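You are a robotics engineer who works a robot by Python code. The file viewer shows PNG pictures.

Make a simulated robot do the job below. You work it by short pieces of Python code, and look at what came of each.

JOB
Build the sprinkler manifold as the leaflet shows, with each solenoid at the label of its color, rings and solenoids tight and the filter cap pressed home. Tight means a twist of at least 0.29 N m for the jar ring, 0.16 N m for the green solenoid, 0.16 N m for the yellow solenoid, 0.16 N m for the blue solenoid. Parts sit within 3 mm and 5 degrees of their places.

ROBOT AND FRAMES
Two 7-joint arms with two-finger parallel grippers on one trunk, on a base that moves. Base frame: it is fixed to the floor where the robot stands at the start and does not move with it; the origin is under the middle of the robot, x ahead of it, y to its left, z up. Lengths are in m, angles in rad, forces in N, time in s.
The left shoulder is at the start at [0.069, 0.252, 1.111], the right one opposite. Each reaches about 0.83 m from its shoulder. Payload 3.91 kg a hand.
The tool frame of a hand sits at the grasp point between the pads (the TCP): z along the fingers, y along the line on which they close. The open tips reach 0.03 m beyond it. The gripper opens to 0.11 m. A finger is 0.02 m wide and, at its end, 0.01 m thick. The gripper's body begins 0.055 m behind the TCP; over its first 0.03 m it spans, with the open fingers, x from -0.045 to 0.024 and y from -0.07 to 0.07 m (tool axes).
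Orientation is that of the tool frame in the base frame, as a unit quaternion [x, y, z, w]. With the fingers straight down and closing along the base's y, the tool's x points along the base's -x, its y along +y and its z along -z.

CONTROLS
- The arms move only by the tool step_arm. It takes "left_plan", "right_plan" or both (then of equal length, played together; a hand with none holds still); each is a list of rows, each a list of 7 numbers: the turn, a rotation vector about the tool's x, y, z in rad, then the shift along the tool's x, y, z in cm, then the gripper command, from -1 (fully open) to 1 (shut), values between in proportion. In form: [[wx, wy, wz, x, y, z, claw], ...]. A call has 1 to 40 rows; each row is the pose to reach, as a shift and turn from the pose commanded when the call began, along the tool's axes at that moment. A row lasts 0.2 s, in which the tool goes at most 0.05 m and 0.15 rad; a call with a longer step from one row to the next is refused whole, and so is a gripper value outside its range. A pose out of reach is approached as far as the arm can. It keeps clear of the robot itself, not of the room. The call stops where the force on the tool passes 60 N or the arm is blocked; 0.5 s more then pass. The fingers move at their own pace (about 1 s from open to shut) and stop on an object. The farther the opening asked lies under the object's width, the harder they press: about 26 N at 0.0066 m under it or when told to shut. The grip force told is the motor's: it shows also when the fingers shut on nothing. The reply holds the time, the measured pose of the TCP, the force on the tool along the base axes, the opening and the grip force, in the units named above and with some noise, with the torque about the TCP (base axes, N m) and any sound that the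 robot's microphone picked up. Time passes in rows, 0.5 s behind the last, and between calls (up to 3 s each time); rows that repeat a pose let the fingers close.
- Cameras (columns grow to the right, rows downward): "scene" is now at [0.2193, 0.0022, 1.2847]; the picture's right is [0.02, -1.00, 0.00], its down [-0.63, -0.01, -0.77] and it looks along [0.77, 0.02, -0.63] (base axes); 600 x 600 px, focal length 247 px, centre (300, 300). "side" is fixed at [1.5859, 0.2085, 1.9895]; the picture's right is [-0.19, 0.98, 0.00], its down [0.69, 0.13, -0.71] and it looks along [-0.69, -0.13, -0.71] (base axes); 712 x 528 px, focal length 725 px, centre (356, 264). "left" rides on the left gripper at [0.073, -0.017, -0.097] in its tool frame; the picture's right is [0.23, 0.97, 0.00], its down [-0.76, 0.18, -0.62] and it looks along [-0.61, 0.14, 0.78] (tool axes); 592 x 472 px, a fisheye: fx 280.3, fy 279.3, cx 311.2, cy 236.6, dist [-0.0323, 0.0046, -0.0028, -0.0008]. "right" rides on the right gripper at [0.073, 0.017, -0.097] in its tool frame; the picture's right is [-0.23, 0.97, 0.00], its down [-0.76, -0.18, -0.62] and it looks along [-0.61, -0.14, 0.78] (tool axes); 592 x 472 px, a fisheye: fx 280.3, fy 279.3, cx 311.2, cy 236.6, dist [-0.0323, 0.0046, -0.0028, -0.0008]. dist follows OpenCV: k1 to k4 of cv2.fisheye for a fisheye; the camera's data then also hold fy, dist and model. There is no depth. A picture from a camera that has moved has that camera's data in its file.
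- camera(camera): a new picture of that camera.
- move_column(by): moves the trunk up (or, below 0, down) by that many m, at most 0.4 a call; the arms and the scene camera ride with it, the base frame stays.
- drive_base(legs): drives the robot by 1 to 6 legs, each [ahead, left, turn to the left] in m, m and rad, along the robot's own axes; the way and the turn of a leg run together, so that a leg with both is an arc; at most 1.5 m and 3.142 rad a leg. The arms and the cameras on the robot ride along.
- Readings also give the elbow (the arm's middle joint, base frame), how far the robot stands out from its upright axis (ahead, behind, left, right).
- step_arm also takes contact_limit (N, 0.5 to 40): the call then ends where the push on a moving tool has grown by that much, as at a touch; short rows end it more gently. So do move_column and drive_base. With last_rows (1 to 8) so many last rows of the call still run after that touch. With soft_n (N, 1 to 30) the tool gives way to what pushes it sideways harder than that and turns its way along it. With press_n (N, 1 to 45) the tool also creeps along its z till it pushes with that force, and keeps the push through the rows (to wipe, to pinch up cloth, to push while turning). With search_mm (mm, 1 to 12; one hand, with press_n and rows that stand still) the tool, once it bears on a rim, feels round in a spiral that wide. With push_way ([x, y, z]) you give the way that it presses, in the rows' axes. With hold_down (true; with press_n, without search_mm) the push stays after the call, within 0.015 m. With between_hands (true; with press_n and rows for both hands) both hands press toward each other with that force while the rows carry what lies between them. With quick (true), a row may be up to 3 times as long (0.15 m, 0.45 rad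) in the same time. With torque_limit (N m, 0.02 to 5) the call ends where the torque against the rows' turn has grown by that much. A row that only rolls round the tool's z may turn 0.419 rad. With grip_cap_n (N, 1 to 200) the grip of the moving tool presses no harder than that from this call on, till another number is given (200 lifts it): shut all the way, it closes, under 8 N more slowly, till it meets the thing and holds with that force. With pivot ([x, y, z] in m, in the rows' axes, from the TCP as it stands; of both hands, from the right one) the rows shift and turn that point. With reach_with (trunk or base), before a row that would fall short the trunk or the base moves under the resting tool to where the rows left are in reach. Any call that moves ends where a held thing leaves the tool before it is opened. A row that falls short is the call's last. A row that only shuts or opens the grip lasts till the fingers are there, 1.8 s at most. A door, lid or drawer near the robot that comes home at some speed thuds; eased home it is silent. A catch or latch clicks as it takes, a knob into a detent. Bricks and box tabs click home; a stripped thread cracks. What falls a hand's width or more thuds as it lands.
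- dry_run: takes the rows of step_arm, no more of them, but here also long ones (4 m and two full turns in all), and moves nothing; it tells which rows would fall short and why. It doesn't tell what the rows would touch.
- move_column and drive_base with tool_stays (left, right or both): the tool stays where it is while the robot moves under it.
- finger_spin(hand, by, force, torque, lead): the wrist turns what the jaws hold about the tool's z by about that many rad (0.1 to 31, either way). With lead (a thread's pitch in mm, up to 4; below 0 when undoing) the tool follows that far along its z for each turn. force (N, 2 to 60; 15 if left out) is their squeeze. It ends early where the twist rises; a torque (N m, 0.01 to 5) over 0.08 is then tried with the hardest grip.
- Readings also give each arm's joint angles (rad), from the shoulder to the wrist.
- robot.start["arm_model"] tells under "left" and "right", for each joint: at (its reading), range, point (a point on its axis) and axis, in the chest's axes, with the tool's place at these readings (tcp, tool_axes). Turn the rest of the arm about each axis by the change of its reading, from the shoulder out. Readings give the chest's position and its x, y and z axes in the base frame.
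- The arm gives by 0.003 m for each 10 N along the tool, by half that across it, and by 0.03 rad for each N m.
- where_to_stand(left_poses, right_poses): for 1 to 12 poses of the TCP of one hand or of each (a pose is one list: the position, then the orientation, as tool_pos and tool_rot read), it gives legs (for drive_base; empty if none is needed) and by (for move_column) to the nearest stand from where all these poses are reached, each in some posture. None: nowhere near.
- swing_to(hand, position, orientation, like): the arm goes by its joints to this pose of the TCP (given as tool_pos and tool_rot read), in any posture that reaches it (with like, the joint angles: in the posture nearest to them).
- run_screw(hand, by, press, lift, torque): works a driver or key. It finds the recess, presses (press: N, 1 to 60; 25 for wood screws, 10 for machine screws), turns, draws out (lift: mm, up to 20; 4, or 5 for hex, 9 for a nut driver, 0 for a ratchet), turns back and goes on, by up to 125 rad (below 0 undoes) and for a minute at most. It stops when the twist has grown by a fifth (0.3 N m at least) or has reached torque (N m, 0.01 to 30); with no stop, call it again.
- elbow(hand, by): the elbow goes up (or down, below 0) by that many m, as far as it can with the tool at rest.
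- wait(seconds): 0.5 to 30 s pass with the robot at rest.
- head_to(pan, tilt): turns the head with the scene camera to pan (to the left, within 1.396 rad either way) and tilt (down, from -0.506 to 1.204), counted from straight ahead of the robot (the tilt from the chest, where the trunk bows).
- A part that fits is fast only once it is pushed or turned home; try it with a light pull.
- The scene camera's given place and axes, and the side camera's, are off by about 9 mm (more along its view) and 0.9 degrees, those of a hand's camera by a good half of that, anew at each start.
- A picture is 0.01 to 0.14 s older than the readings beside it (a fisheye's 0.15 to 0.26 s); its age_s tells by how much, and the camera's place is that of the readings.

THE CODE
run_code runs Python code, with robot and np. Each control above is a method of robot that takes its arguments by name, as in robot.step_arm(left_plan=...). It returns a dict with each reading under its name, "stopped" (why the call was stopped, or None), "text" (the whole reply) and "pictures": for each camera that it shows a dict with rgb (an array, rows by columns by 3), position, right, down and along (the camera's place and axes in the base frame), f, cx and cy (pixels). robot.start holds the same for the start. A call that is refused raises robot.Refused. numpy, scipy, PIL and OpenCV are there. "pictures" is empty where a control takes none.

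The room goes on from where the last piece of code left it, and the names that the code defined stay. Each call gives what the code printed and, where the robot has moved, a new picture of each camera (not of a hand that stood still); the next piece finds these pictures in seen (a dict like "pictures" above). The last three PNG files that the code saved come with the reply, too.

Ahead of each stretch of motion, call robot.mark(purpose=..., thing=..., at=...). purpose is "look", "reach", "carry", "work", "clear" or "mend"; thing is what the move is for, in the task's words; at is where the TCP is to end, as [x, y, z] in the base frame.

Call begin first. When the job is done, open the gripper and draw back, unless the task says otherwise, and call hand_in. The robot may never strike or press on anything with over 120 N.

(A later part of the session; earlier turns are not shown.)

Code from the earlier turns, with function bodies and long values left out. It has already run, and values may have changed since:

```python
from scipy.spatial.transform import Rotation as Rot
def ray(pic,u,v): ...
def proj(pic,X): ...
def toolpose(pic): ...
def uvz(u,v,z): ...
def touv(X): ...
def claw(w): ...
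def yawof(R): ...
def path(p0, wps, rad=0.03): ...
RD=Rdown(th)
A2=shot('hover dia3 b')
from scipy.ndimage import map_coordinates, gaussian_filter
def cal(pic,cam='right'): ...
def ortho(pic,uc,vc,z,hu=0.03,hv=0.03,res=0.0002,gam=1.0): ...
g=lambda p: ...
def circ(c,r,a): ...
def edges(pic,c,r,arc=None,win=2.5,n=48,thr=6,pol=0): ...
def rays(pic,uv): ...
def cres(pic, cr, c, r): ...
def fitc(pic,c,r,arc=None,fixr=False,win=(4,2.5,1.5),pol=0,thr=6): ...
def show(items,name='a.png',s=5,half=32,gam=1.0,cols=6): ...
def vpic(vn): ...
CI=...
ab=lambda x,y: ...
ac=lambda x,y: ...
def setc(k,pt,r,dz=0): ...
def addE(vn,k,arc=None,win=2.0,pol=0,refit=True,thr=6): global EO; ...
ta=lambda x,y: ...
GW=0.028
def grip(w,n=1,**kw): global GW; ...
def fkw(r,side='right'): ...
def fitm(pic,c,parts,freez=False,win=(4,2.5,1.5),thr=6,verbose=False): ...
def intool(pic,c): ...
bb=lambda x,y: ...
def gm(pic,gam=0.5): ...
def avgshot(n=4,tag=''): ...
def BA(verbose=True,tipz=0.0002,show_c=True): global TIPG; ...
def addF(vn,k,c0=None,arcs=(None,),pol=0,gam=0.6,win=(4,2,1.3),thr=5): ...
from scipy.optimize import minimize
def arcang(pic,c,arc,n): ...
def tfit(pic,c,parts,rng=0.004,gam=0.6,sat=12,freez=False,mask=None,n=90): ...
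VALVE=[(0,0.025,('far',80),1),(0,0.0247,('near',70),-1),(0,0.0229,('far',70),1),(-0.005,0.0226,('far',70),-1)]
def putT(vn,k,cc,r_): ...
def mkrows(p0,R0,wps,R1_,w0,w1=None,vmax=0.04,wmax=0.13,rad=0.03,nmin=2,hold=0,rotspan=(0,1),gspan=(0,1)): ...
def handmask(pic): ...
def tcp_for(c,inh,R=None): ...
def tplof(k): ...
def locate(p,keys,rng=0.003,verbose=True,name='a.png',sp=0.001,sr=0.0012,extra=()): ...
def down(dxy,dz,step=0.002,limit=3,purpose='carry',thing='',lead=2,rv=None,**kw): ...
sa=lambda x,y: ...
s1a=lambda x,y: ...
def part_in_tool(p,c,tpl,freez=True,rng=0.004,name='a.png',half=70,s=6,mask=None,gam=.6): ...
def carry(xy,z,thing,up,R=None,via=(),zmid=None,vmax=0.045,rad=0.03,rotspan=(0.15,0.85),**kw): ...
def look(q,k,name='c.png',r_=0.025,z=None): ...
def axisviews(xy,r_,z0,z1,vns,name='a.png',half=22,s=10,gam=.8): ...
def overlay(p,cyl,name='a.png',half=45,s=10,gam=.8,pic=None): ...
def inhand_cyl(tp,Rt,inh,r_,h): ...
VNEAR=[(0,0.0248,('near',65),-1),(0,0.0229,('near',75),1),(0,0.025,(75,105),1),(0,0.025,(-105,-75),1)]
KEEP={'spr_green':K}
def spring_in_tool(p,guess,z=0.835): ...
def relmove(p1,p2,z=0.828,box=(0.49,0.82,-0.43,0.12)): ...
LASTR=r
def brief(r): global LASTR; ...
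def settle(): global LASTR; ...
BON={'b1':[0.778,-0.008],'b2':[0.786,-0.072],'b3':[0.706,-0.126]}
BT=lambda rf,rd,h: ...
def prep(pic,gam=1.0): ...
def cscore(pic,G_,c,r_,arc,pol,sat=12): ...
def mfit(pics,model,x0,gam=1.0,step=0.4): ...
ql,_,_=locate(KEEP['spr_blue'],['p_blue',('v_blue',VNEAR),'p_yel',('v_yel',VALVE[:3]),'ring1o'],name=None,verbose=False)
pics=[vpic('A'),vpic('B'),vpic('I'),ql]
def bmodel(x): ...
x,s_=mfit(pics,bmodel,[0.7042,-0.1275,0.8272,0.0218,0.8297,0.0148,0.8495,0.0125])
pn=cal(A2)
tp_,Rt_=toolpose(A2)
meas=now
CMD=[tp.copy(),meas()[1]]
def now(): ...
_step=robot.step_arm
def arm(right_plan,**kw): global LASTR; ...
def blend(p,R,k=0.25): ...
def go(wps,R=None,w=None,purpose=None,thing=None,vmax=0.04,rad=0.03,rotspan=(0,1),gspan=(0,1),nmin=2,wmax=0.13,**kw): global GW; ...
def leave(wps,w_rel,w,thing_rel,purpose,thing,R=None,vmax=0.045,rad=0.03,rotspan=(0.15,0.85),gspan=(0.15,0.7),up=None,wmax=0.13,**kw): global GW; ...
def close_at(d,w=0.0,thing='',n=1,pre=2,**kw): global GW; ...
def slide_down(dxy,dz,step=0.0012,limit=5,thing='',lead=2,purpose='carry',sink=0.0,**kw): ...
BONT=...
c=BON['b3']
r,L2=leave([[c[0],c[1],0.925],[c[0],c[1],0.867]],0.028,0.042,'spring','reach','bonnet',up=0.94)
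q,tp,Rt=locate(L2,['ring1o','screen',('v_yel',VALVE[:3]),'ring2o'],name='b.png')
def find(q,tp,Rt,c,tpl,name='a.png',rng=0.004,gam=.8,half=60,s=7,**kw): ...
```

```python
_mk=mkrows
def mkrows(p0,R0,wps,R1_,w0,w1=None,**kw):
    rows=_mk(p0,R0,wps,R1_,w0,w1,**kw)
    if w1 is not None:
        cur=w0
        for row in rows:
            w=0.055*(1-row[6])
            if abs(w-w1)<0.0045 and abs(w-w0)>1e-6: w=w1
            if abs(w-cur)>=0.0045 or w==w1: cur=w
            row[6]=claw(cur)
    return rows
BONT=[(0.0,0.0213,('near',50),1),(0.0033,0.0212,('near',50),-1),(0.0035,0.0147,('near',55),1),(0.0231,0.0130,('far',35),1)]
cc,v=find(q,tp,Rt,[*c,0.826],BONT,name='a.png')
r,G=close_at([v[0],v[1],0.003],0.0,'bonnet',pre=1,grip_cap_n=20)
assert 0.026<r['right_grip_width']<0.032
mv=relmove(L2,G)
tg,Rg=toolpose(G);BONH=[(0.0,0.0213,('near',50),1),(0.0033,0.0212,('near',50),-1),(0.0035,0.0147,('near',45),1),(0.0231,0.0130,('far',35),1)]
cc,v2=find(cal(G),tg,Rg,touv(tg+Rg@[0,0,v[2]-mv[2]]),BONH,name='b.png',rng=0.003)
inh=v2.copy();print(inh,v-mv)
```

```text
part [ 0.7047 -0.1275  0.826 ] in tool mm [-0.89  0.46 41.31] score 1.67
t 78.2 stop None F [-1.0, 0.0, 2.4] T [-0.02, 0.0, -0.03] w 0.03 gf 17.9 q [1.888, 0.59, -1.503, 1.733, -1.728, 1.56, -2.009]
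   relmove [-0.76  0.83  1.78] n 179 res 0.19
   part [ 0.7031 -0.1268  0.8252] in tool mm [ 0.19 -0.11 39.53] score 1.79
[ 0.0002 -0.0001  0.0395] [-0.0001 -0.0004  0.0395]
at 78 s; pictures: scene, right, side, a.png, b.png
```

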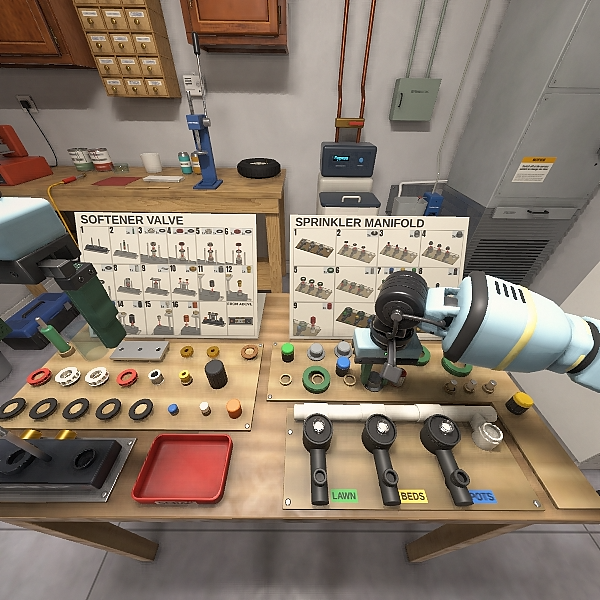

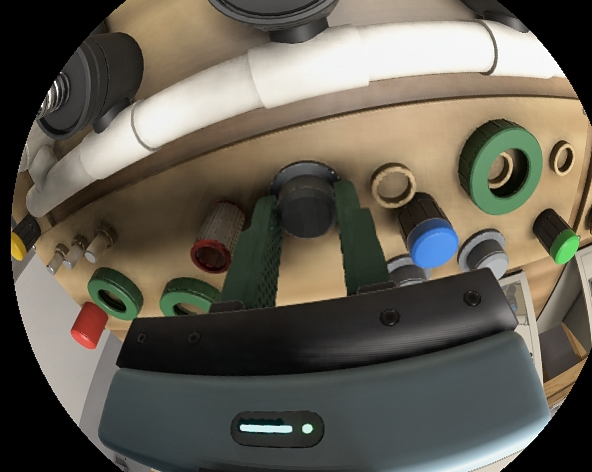

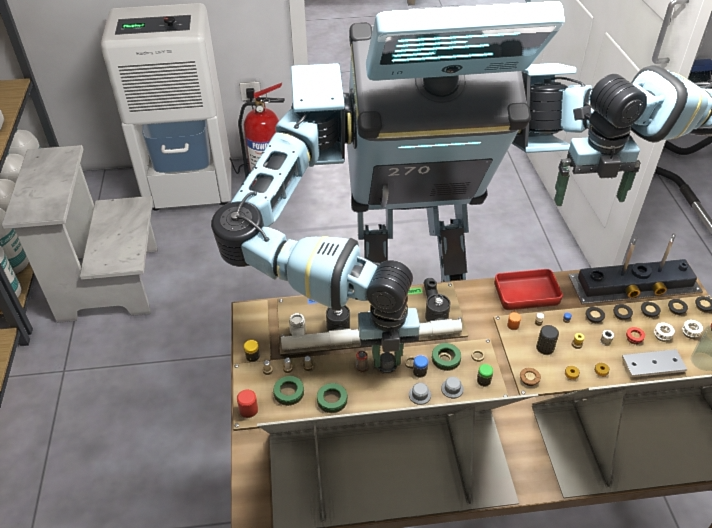

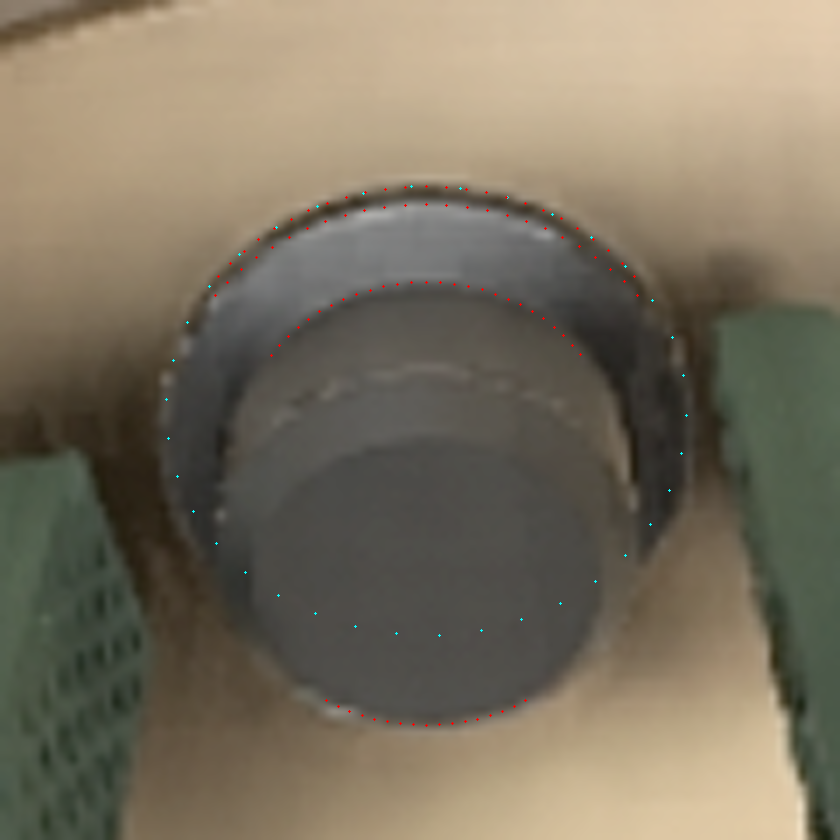

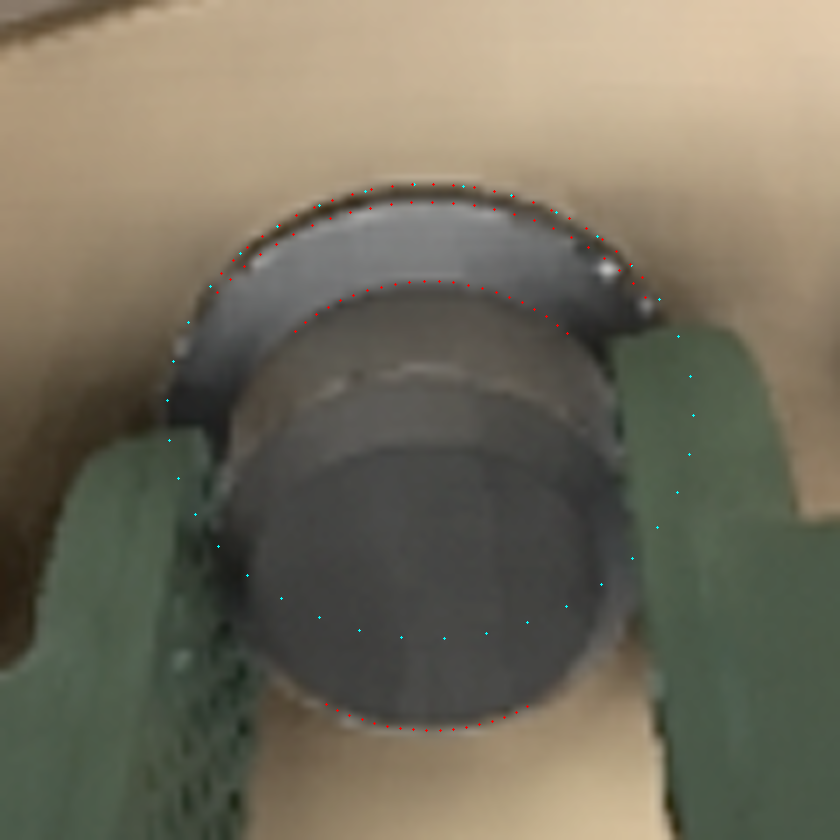

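```python
inh=np.array([0.0001,-0.00015,0.0395])
c=CI['v_blue'];xy=tcp_for(c,inh)
r,J=carry(xy,0.8823+inh[2]+0.005,'bonnet',up=0.948);KEEP['bon_blue']=J
LM={'v_blue':['p_blue',('v_blue',VNEAR[:2]),'p_yel',('v_yel',VALVE[:3]),('v_green',VALVE[:3]),'ring1o'],
'v_yel':['p_yel',('v_yel',VNEAR[:2]),'p_green',('v_green',VALVE[:3]),'p_blue'],
'v_green':['p_green',('v_green',VNEAR[:2]),'p_yel',('v_yel',VALVE[:3]),'p_blue']}
q,tp,Rt=locate(J,LM['v_blue']);e=blend(tp,Rt)
print(touv(tp),'part',touv(tp+Rt@inh)-c[:3])
cc,v2=find(q,tp,Rt,touv(tp+Rt@inh),BONH[1:],name='b.png',rng=0.002)
```

```text
t 80.2 stop None F [0.3, 0.9, 0.4] T [0.03, -0.01, -0.06] w 0.03 gf 17.6 q [1.963, 0.997, -1.415, 2.243, -1.581, 1.655, -1.906]
  locate: tool shift mm [ 1.08  0.33 -1.16] rot [-0.3  1.1 -0.7] [('p_blue', np.float64(1.9), [-0.0, 0.2]), ('v_blue', np.float64(1.2), [0.6, -0.1]), ('p_yel', np.float64(1.9), [-0.1, -0.2]), ('v_yel', np.float64(2.2), [-0.3, 0.1]), ('v_green', np.float64(2.3), [0.0, -0.1]), ('ring1o', np.float64(2.2), [0.2, 0.1])]
   true-cmd mm [-2.05 -0.68  1.4 ] mrad [-0.7 -2.6 -5.3]
[ 0.5929 -0.2168  0.9282] part [-0.0019 -0.0006  0.0199]
   part [ 0.5916 -0.2171  0.8887] in tool mm [ 1.42 -0.32 39.5 ] score 1.1
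at 81 s; pictures: scene, right, side, a.png, b.png
```

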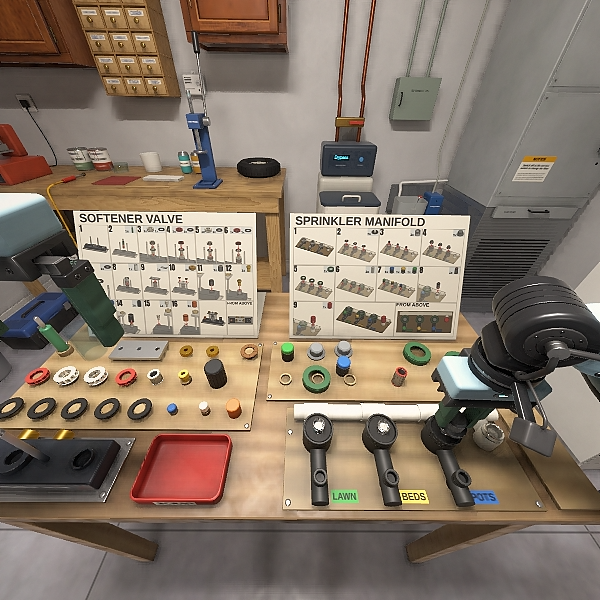

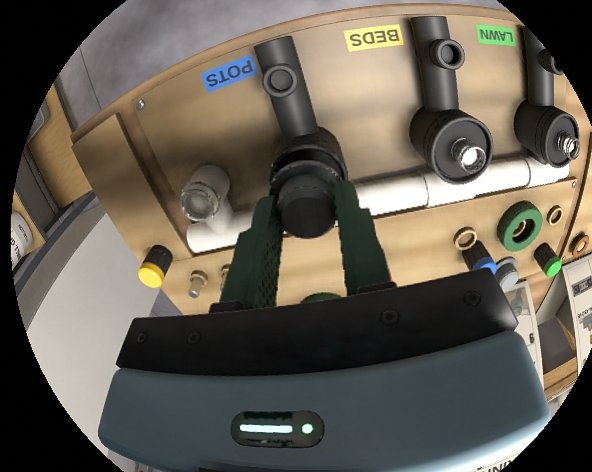

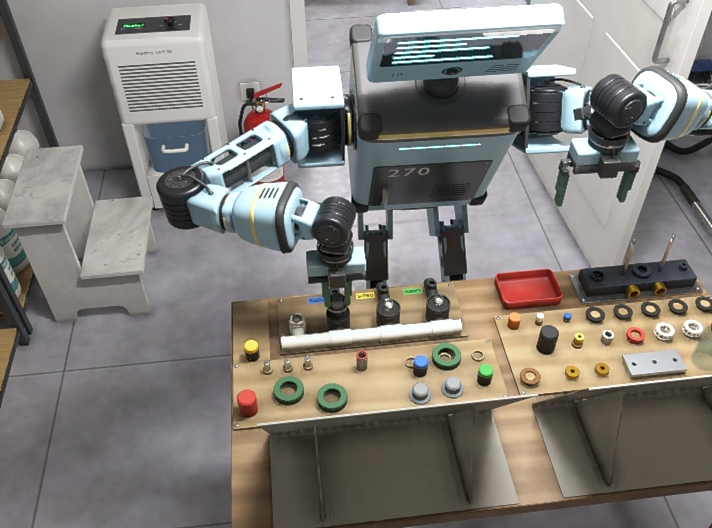

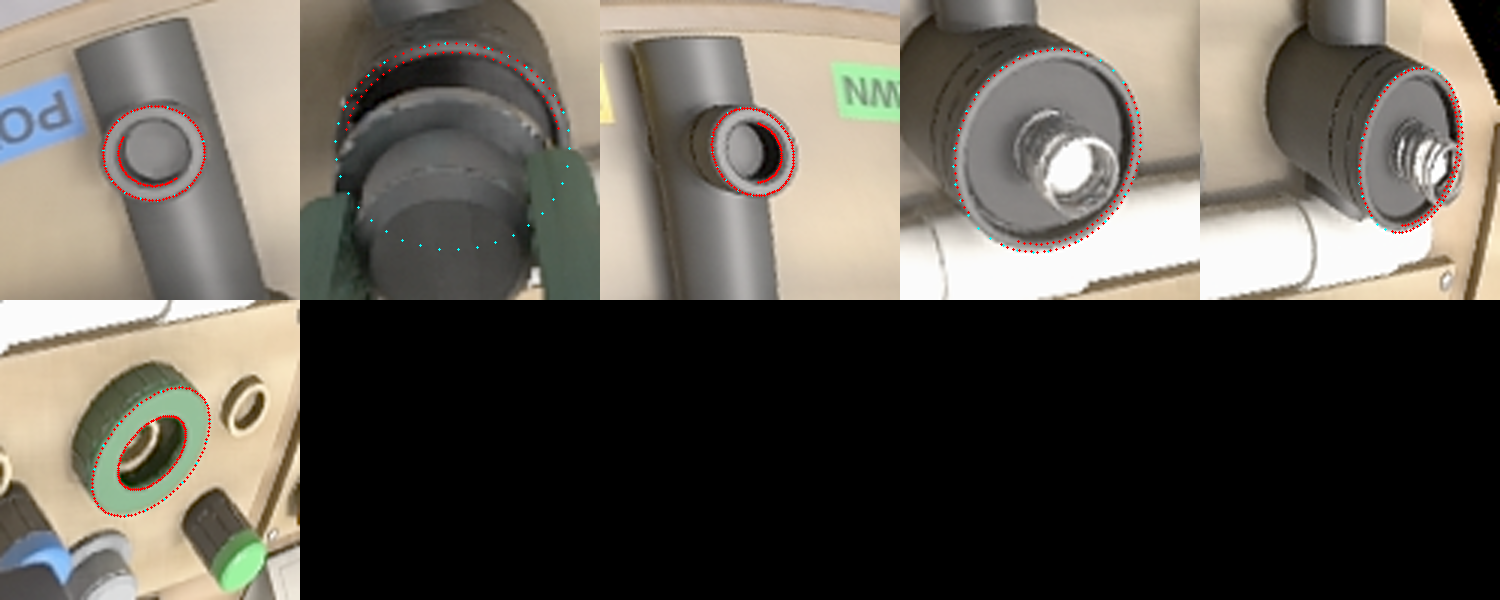

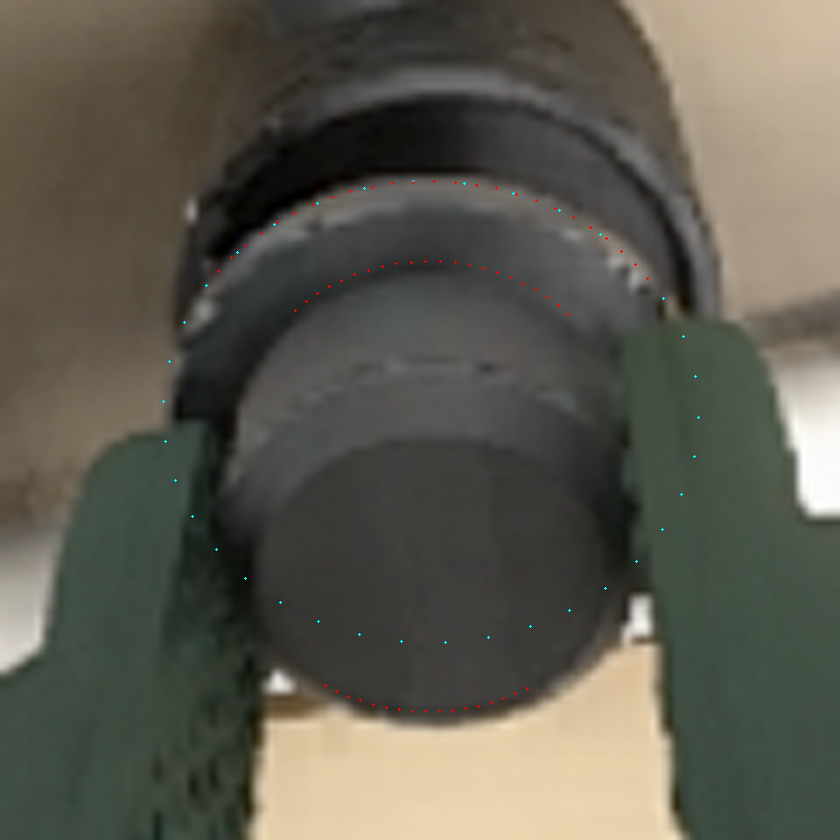

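```python
r,K=slide_down([0.0014,0.0004],0.023,step=0.002,limit=4,thing='bonnet',lead=2,sink=0.003)
q,tp,Rt=locate(K,LM['v_blue'],name=None);print('e',touv(tp-CMD[0]))
print(touv(tp),'part',touv(tp+Rt@inh)-c[:3])
look(q,'v_blue')
```

```text
t 83.8 stop stopped in row 12 (right hand): the force on the tool changed by as mu F [-0.3, 0.0, -0.1] T [0.02, 0.01, 0.0] w 0.03 gf 18.6 q [1.923, 0.993, -1.433, 2.234, -1.634, 1.627, -1.913]
  locate: tool shift mm [ 0.9  -0.75 -1.68] rot [-0.2 -0.1  0.4] [('p_blue', np.float64(1.9), [-0.0, 0.1]), ('v_blue', np.float64(1.2), [0.2, -0.1]), ('p_yel', np.float64(1.8), [0.1, -0.1]), ('v_yel', np.float64(2.0), [-0.9, -0.0]), ('v_green', np.float64(2.1), [-0.0, -0.0]), ('ring1o', np.float64(2.3), [0.0, 0.4])]
e [-0.0002 -0.0003 -0.0011]
[ 0.5957 -0.2162  0.9089] part [ 0.0009 -0.      0.0007]
at 84 s; pictures: scene, right, side, c.png
```

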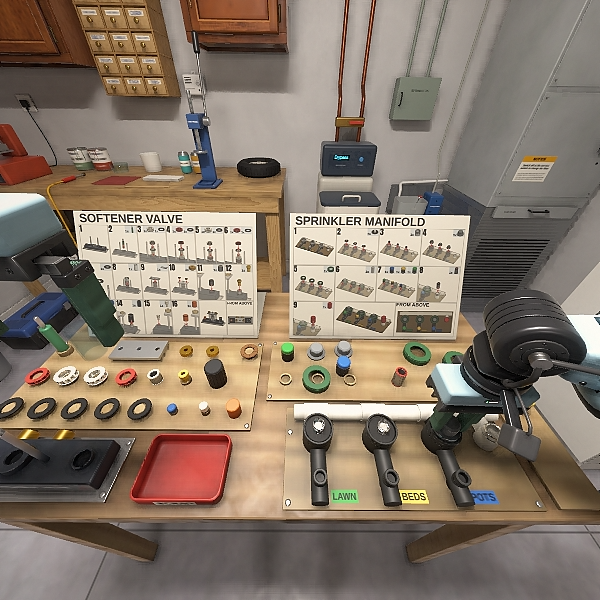

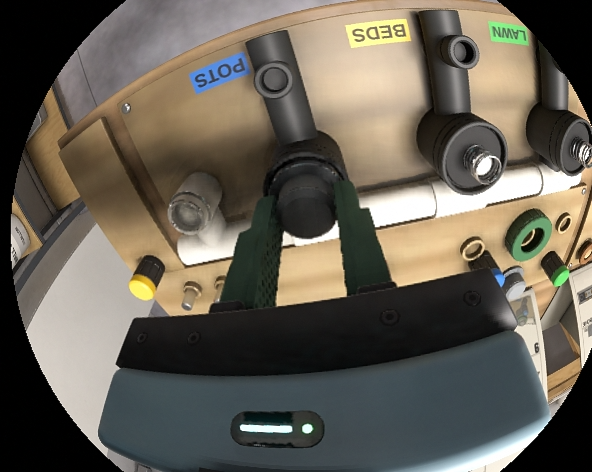

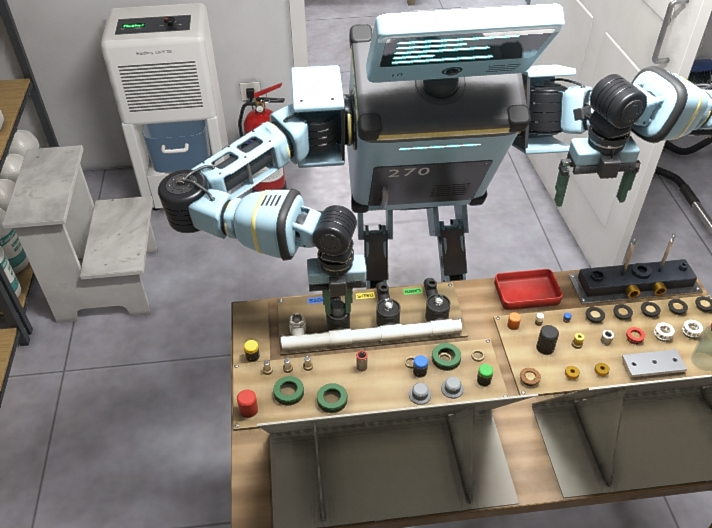

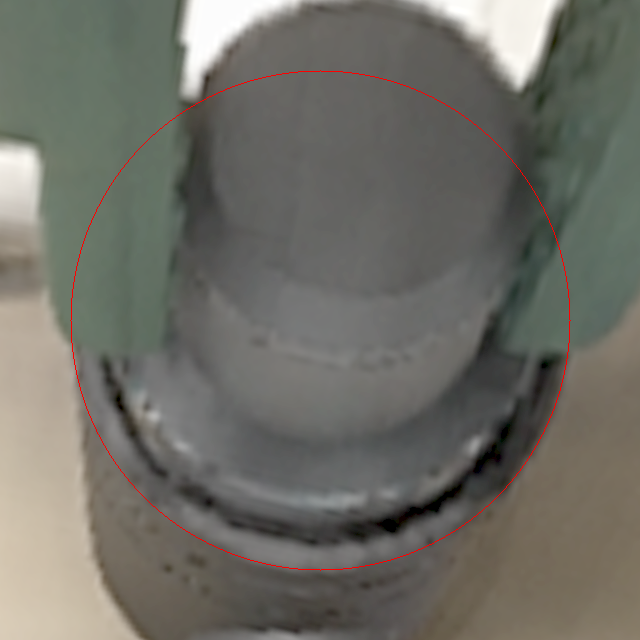

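```python
r,K=slide_down([-0.0011,-0.0001],0.0065,step=0.0011,limit=5,thing='bonnet',lead=2)
q,tp,Rt=locate(K,LM['v_blue'],name=None);print('e',touv(tp-CMD[0]))
print(touv(tp),'part',touv(tp+Rt@inh)-c[:3])
look(q,'v_blue')
```

```text
t 85.4 stop stopped in row 5 (right hand): the force on the tool changed by as muc F [0.7, 0.2, 0.0] T [-0.01, 0.0, -0.02] w 0.03 gf 18.3 q [1.922, 0.991, -1.433, 2.234, -1.634, 1.628, -1.913]
  locate: tool shift mm [ 0.8  -0.65 -1.62] rot [-0.2 -0.   0.4] [('p_blue', np.float64(1.9), [0.0, 0.1]), ('v_blue', np.float64(1.1), [0.1, -0.1]), ('p_yel', np.float64(1.9), [0.1, -0.1]), ('v_yel', np.float64(1.9), [-0.9, -0.1]), ('v_green', np.float64(2.2), [-0.0, 0.0]), ('ring1o', np.float64(2.3), [0.1, 0.3])]
e [ 0.001  -0.     -0.0009]
[ 0.5957 -0.216   0.909 ] part [0.0009 0.0002 0.0008]
at 85 s; pictures: scene, side, c.png
```

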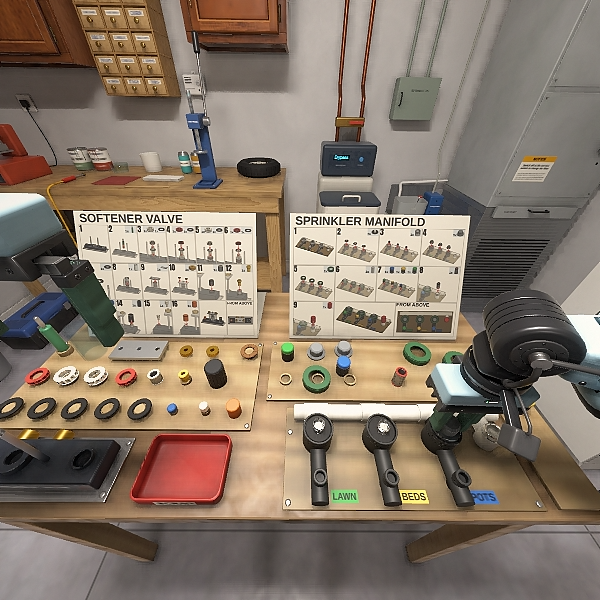

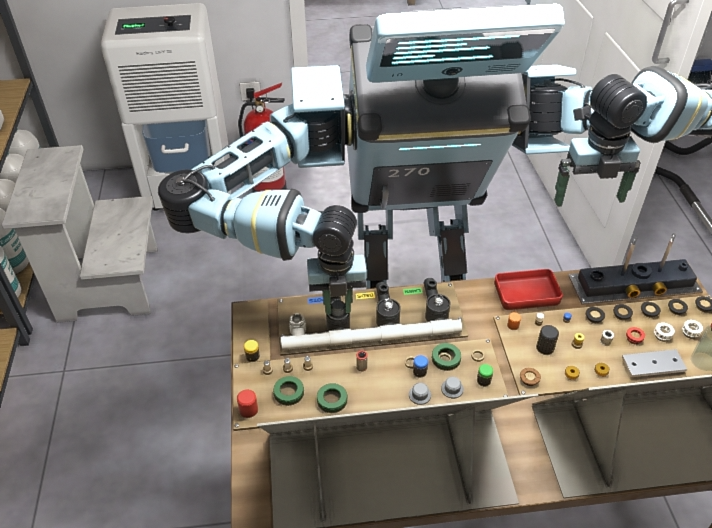

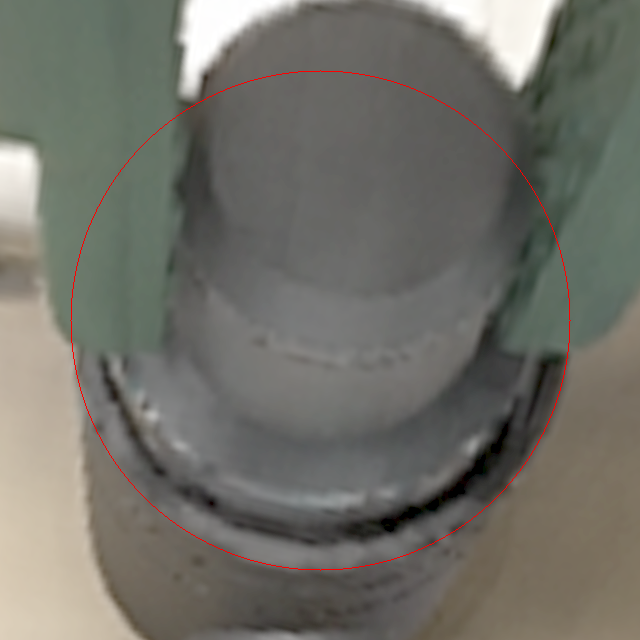

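```python
def search(thing,press=8,mm=2.5,n=3):
    p0,R0=now();robot.mark(purpose='work',thing=thing,at=[float(x) for x in p0-[0,0,0.003]])
    r=arm([[0,0,0,0,0,0,claw(GW)]]*n,press_n=press,search_mm=mm);brief(r);return r,avgshot()
r,K=search('bonnet')
q,tp,Rt=locate(K,LM['v_blue'],name=None);print('e',touv(tp-CMD[0]))
print(touv(tp),'part',touv(tp+Rt@inh)-c[:3])
look(q,'v_blue')
```

```text
t 96.4 stop stopped in row 3 (right hand): it sank and bears again, or is held fro F [1.1, -2.5, 1.2] T [-0.07, -0.03, 0.02] w 0.0299 gf 17.9 q [1.902, 0.979, -1.422, 2.234, -1.648, 1.649, -1.927]
    ['the right tool went since the first touch: [-0.0011, 0.0007, -0.0031]']
  locate: tool shift mm [ 1.15  0.77 -1.42] rot [0.3 0.7 0.7] [('p_blue', np.float64(1.8), [0.2, 0.6]), ('v_blue', np.float64(0.7), [-1.4, -5.2]), ('p_yel', np.float64(1.8), [0.3, 0.0]), ('v_yel', np.float64(1.9), [-0.6, 0.0]), ('v_green', np.float64(2.3), [0.1, 0.0]), ('ring1o', np.float64(2.2), [0.4, -0.1])]
e [ 0.0008 -0.0002 -0.0008]
[ 0.5942 -0.2152  0.9058] part [-0.0007  0.0004 -0.0024]
at 96 s; pictures: scene, right, side, c.png
```

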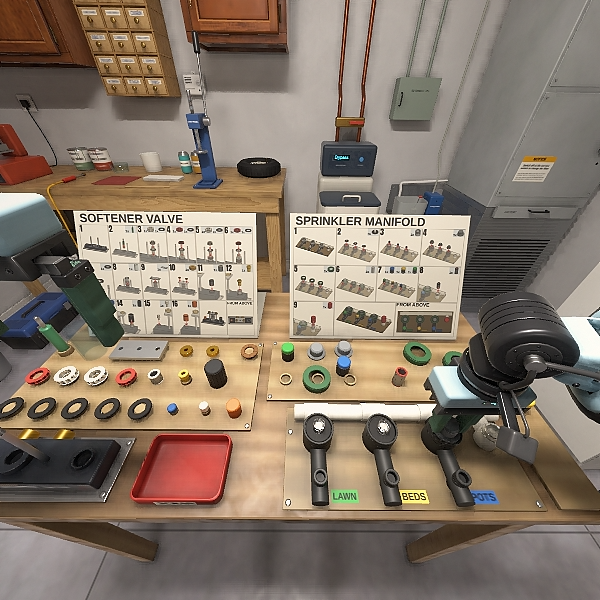

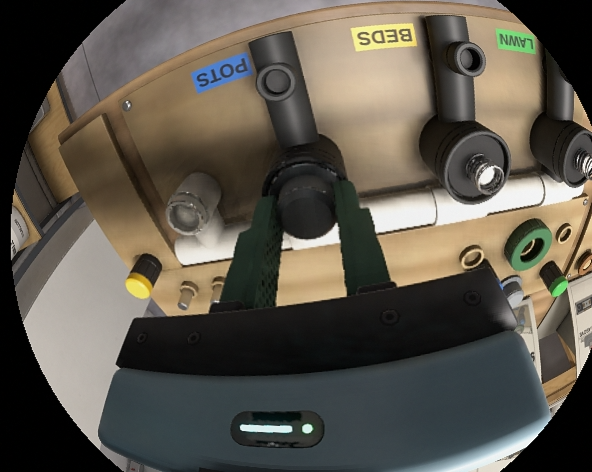

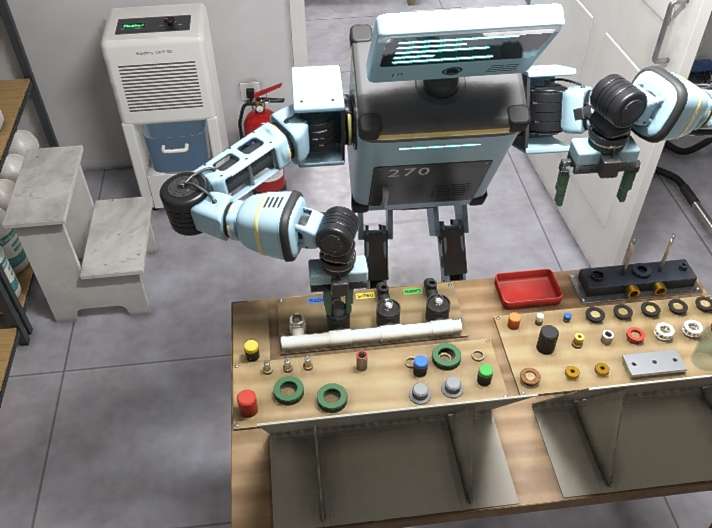

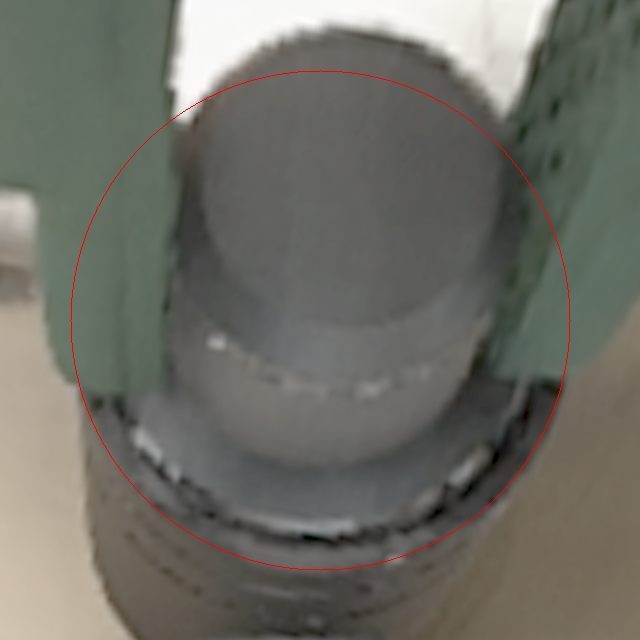

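```python
CMD[0]=(CMD[0]+tp)/2
c=BON['b2']
r,L2=leave([[c[0],c[1],0.925],[c[0],c[1],0.8655]],0.040,0.046,'bonnet','reach','bonnet',up=0.945);KEEP['b2']=L2
q,tp,Rt=locate(L2,['ring1o','screen','ring2o','ring3o'],name='b.png');e=blend(tp,Rt,0.4)
cc,v=find(q,tp,Rt,[*c,0.826],BONT)
```

```text
t 97.1 stop None F [-0.1, 0.7, 0.4] T [-0.02, 0.0, 0.01] w 0.0398 gf 0.1 q [1.902, 0.976, -1.422, 2.234, -1.646, 1.648, -1.925]
t 99.5 stop None F [-0.3, 0.5, 0.1] T [0.03, 0.02, 0.0] w 0.0458 gf 0.1 q [1.918, 0.302, -1.475, 1.258, -1.728, 1.567, -2.19]
  locate: tool shift mm [ 1.2  -0.2  -0.16] rot [ 0.2 -0.   0.4] [('ring1o', np.float64(1.9), [0.0, -0.0]), ('screen', np.float64(2.1), [0.1, 0.4]), ('ring2o', np.float64(1.7), [-0.1, -0.1]), ('ring3o', np.float64(2.2), [-0.1, -0.1])]
   true-cmd mm [1.39 1.79 1.73] mrad [-4.2 -3.4  2.7]
   part [ 0.7846 -0.0732  0.826 ] in tool mm [ 2.24 -2.19 41.21] score 1.8
at 100 s; pictures: scene, right, side, b.png, a.png
```

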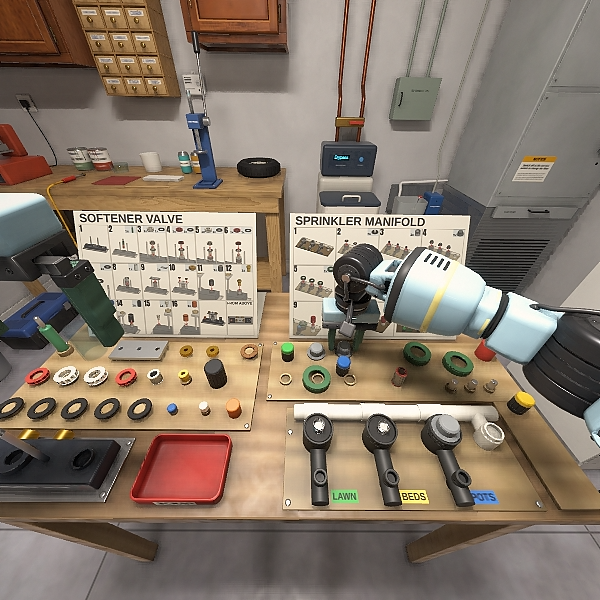

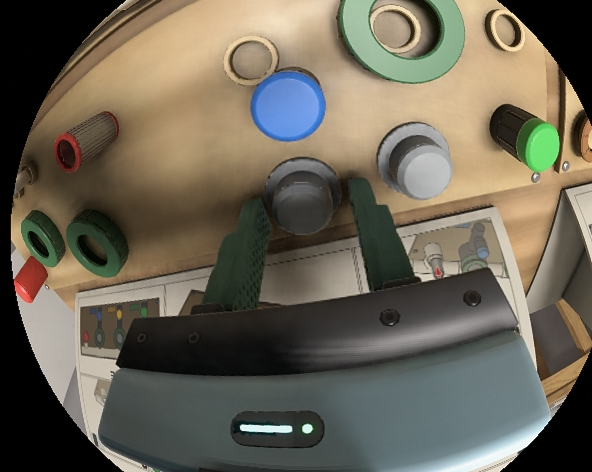

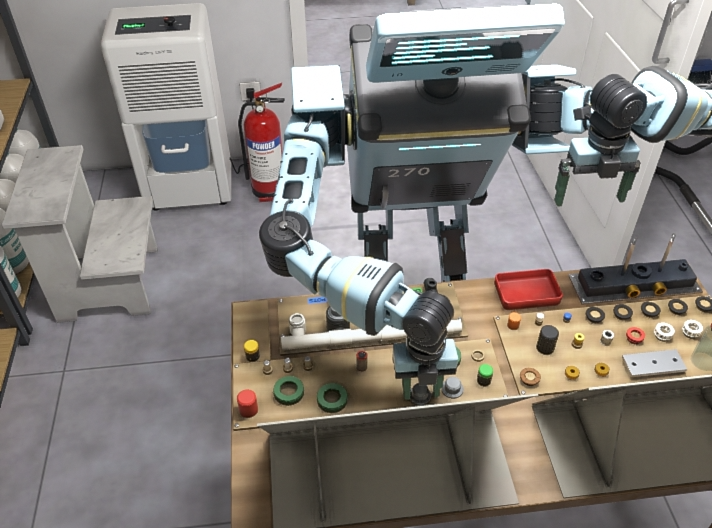

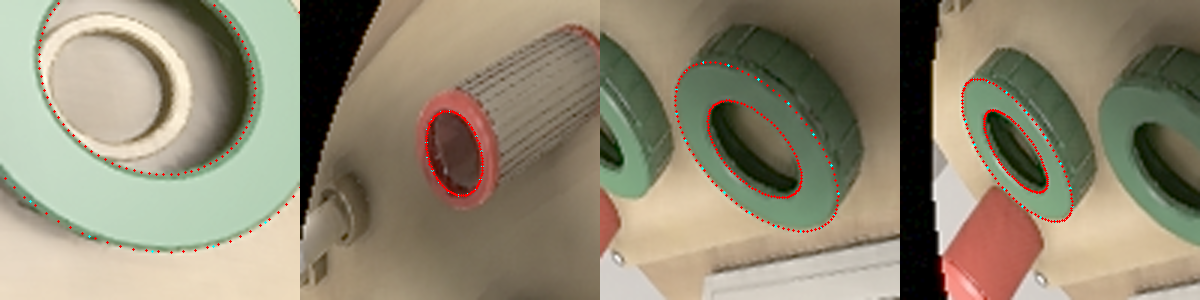

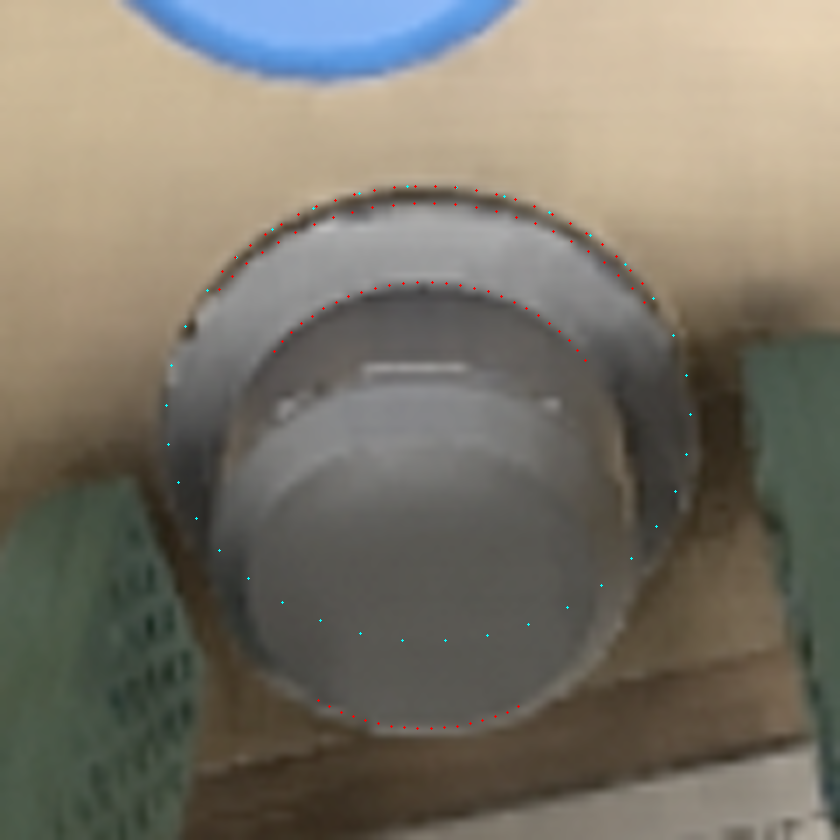

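```python
def rel_corr(v,e,dz,a=0.5):
    """correction in tool axes: measured offset v, less the part of the tracking error that is expected to relax"""
    et=CMD[1].T@uvz(e[0],e[1],0);return [v[0]+a*et[0],v[1]+a*et[1],dz]
r,G=close_at(rel_corr(v,e,0.0015),0.0,'bonnet',pre=1,grip_cap_n=20)
assert 0.026<r['right_grip_width']<0.032
mv=relmove(L2,G);tg,Rg=toolpose(G)
cc,v2=find(cal(G),tg,Rg,touv(tg+Rg@[0,0,v[2]-mv[2]]),BONH,name='b.png',rng=0.003)
inh=v2.copy();print(inh,v-mv)
c=CI['v_yel'];xy=tcp_for(c,inh)
r,J=carry(xy,0.8823+inh[2]+0.005,'bonnet',up=0.95);KEEP['bon_yel']=J
q,tp,Rt=locate(J,LM['v_yel']);e=blend(tp,Rt)
print(touv(tp),'part',touv(tp+Rt@inh)-c[:3],'cmd part',touv(CMD[0]+CMD[1]@inh)-c[:3])
```

```text
t 100.9 stop None F [0.0, -0.5, 1.0] T [0.02, 0.02, 0.0] w 0.0303 gf 14.4 q [1.915, 0.312, -1.477, 1.272, -1.73, 1.564, -2.185]
   relmove [ 1.91 -2.14  1.78] n 129 res 0.32
   part [ 0.7826 -0.074   0.8263] in tool mm [ 0.37 -0.11 39.44] score 1.98
[ 0.0004 -0.0001  0.0394] [ 0.0003 -0.      0.0394]
t 103.3 stop None F [0.8, 0.2, 0.5] T [-0.02, 0.0, 0.01] w 0.0303 gf 18.2 q [1.955, 0.66, -1.408, 2.166, -1.602, 1.695, -1.648]
  locate: tool shift mm [ 1.07 -2.15 -0.25] rot [-0.  -0.8 -0.4] [('p_yel', np.float64(1.9), [0.3, 0.1]), ('v_yel', np.float64(1.3), [-0.2, -0.6]), ('p_green', np.float64(1.9), [0.4, 0.2]), ('v_green', np.float64(2.2), [-0.3, -0.2]), ('p_blue', np.float64(1.1), [-0.3, 0.4])]
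   true-cmd mm [ 0.55 -0.35 -0.32] mrad [-3.   2.6 -2.7]
[ 0.5923 -0.112   0.9264] part [ 0.0005 -0.0002  0.018 ] cmd part [ 0.0001 -0.0001  0.0183]
at 104 s; pictures: scene, right, side, b.png, a.png
```

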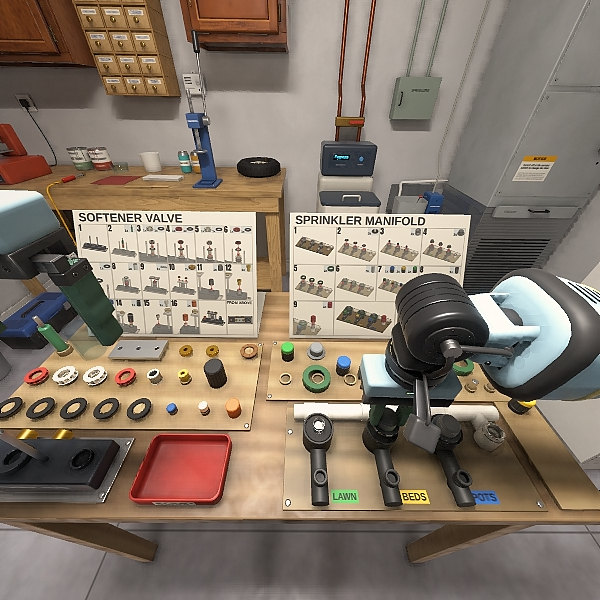

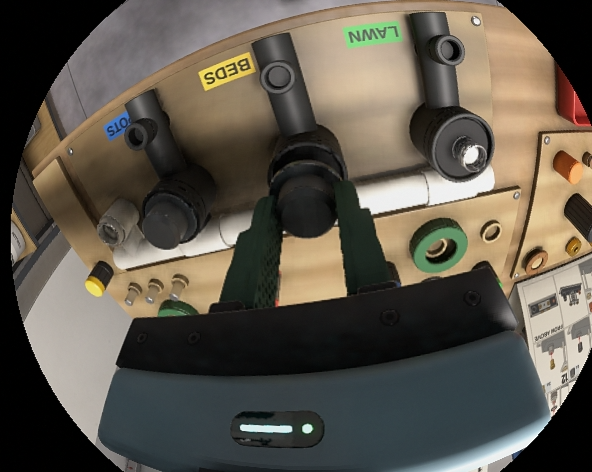

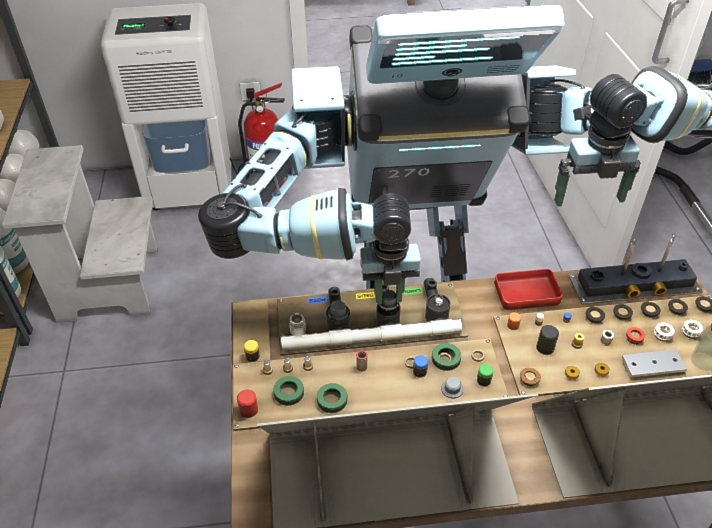

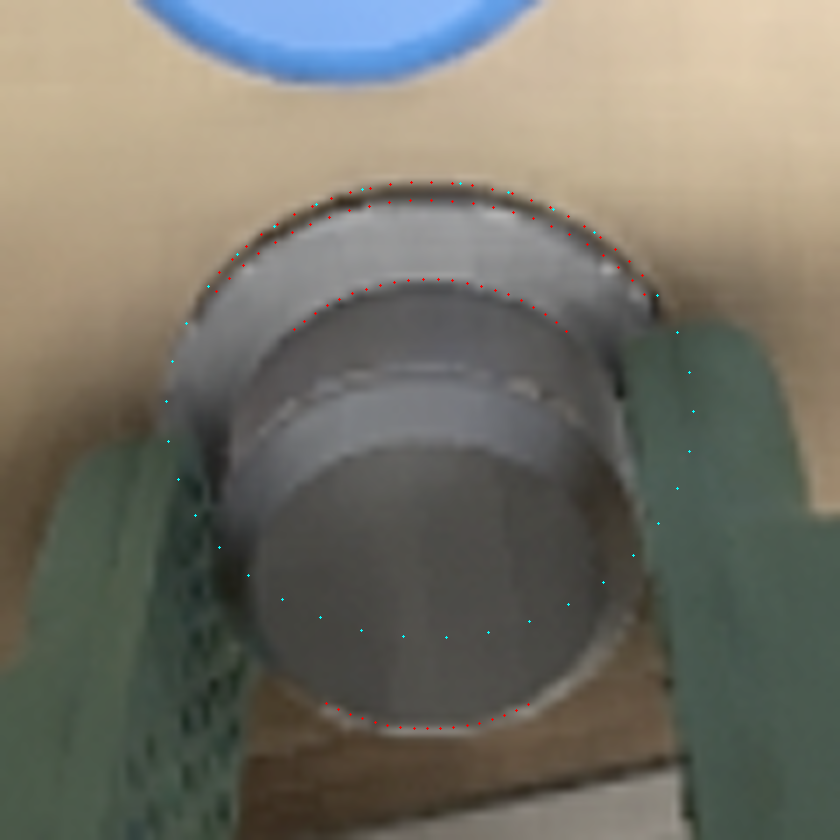

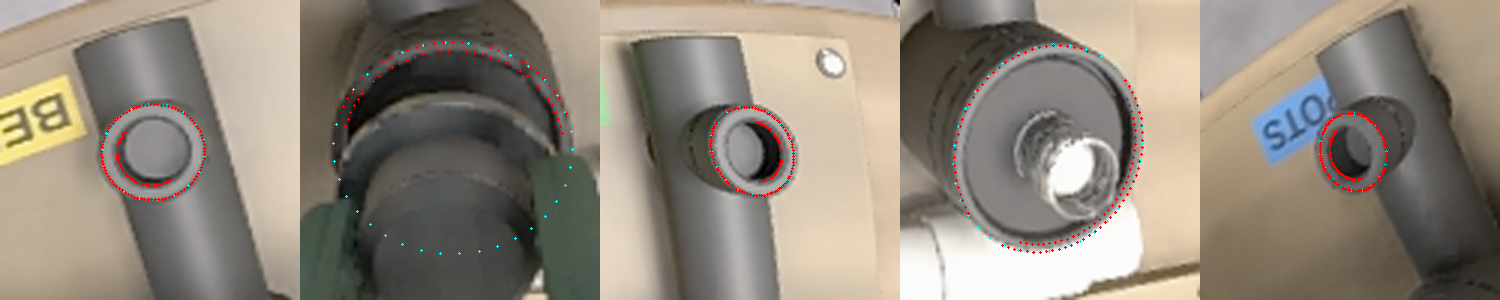

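```python
r,K=slide_down([-0.0003,0.0001],0.0228,step=0.002,limit=5,thing='bonnet',lead=1,sink=0.002)
q,tp,Rt=locate(K,[x for x in LM['v_yel'] if x[0]!='v_yel'],name=None);print('e',touv(tp-CMD[0]))
print(touv(tp),'part',touv(tp+Rt@inh)-c[:3])
look(q,'v_yel')
```

```text
t 107.0 stop stopped in row 12 (right hand): the force on the tool changed by as mu F [0.1, 0.7, 0.7] T [0.03, -0.02, -0.01] w 0.0303 gf 17.5 q [1.916, 0.66, -1.433, 2.166, -1.655, 1.67, -1.651]
  locate: tool shift mm [ 1.3  -1.31 -1.01] rot [-0.  -0.2 -1.7] [('p_yel', np.float64(1.9), [0.1, 0.0]), ('p_green', np.float64(1.8), [0.2, -0.1]), ('v_green', np.float64(2.2), [-0.5, -0.2]), ('p_blue', np.float64(1.1), [-0.0, 0.4])]
e [ 0.0005  0.0003 -0.0002]
[ 0.5922 -0.1113  0.9066] part [ 0.0004  0.0004 -0.0017]
at 107 s; pictures: scene, right, side, c.png
```

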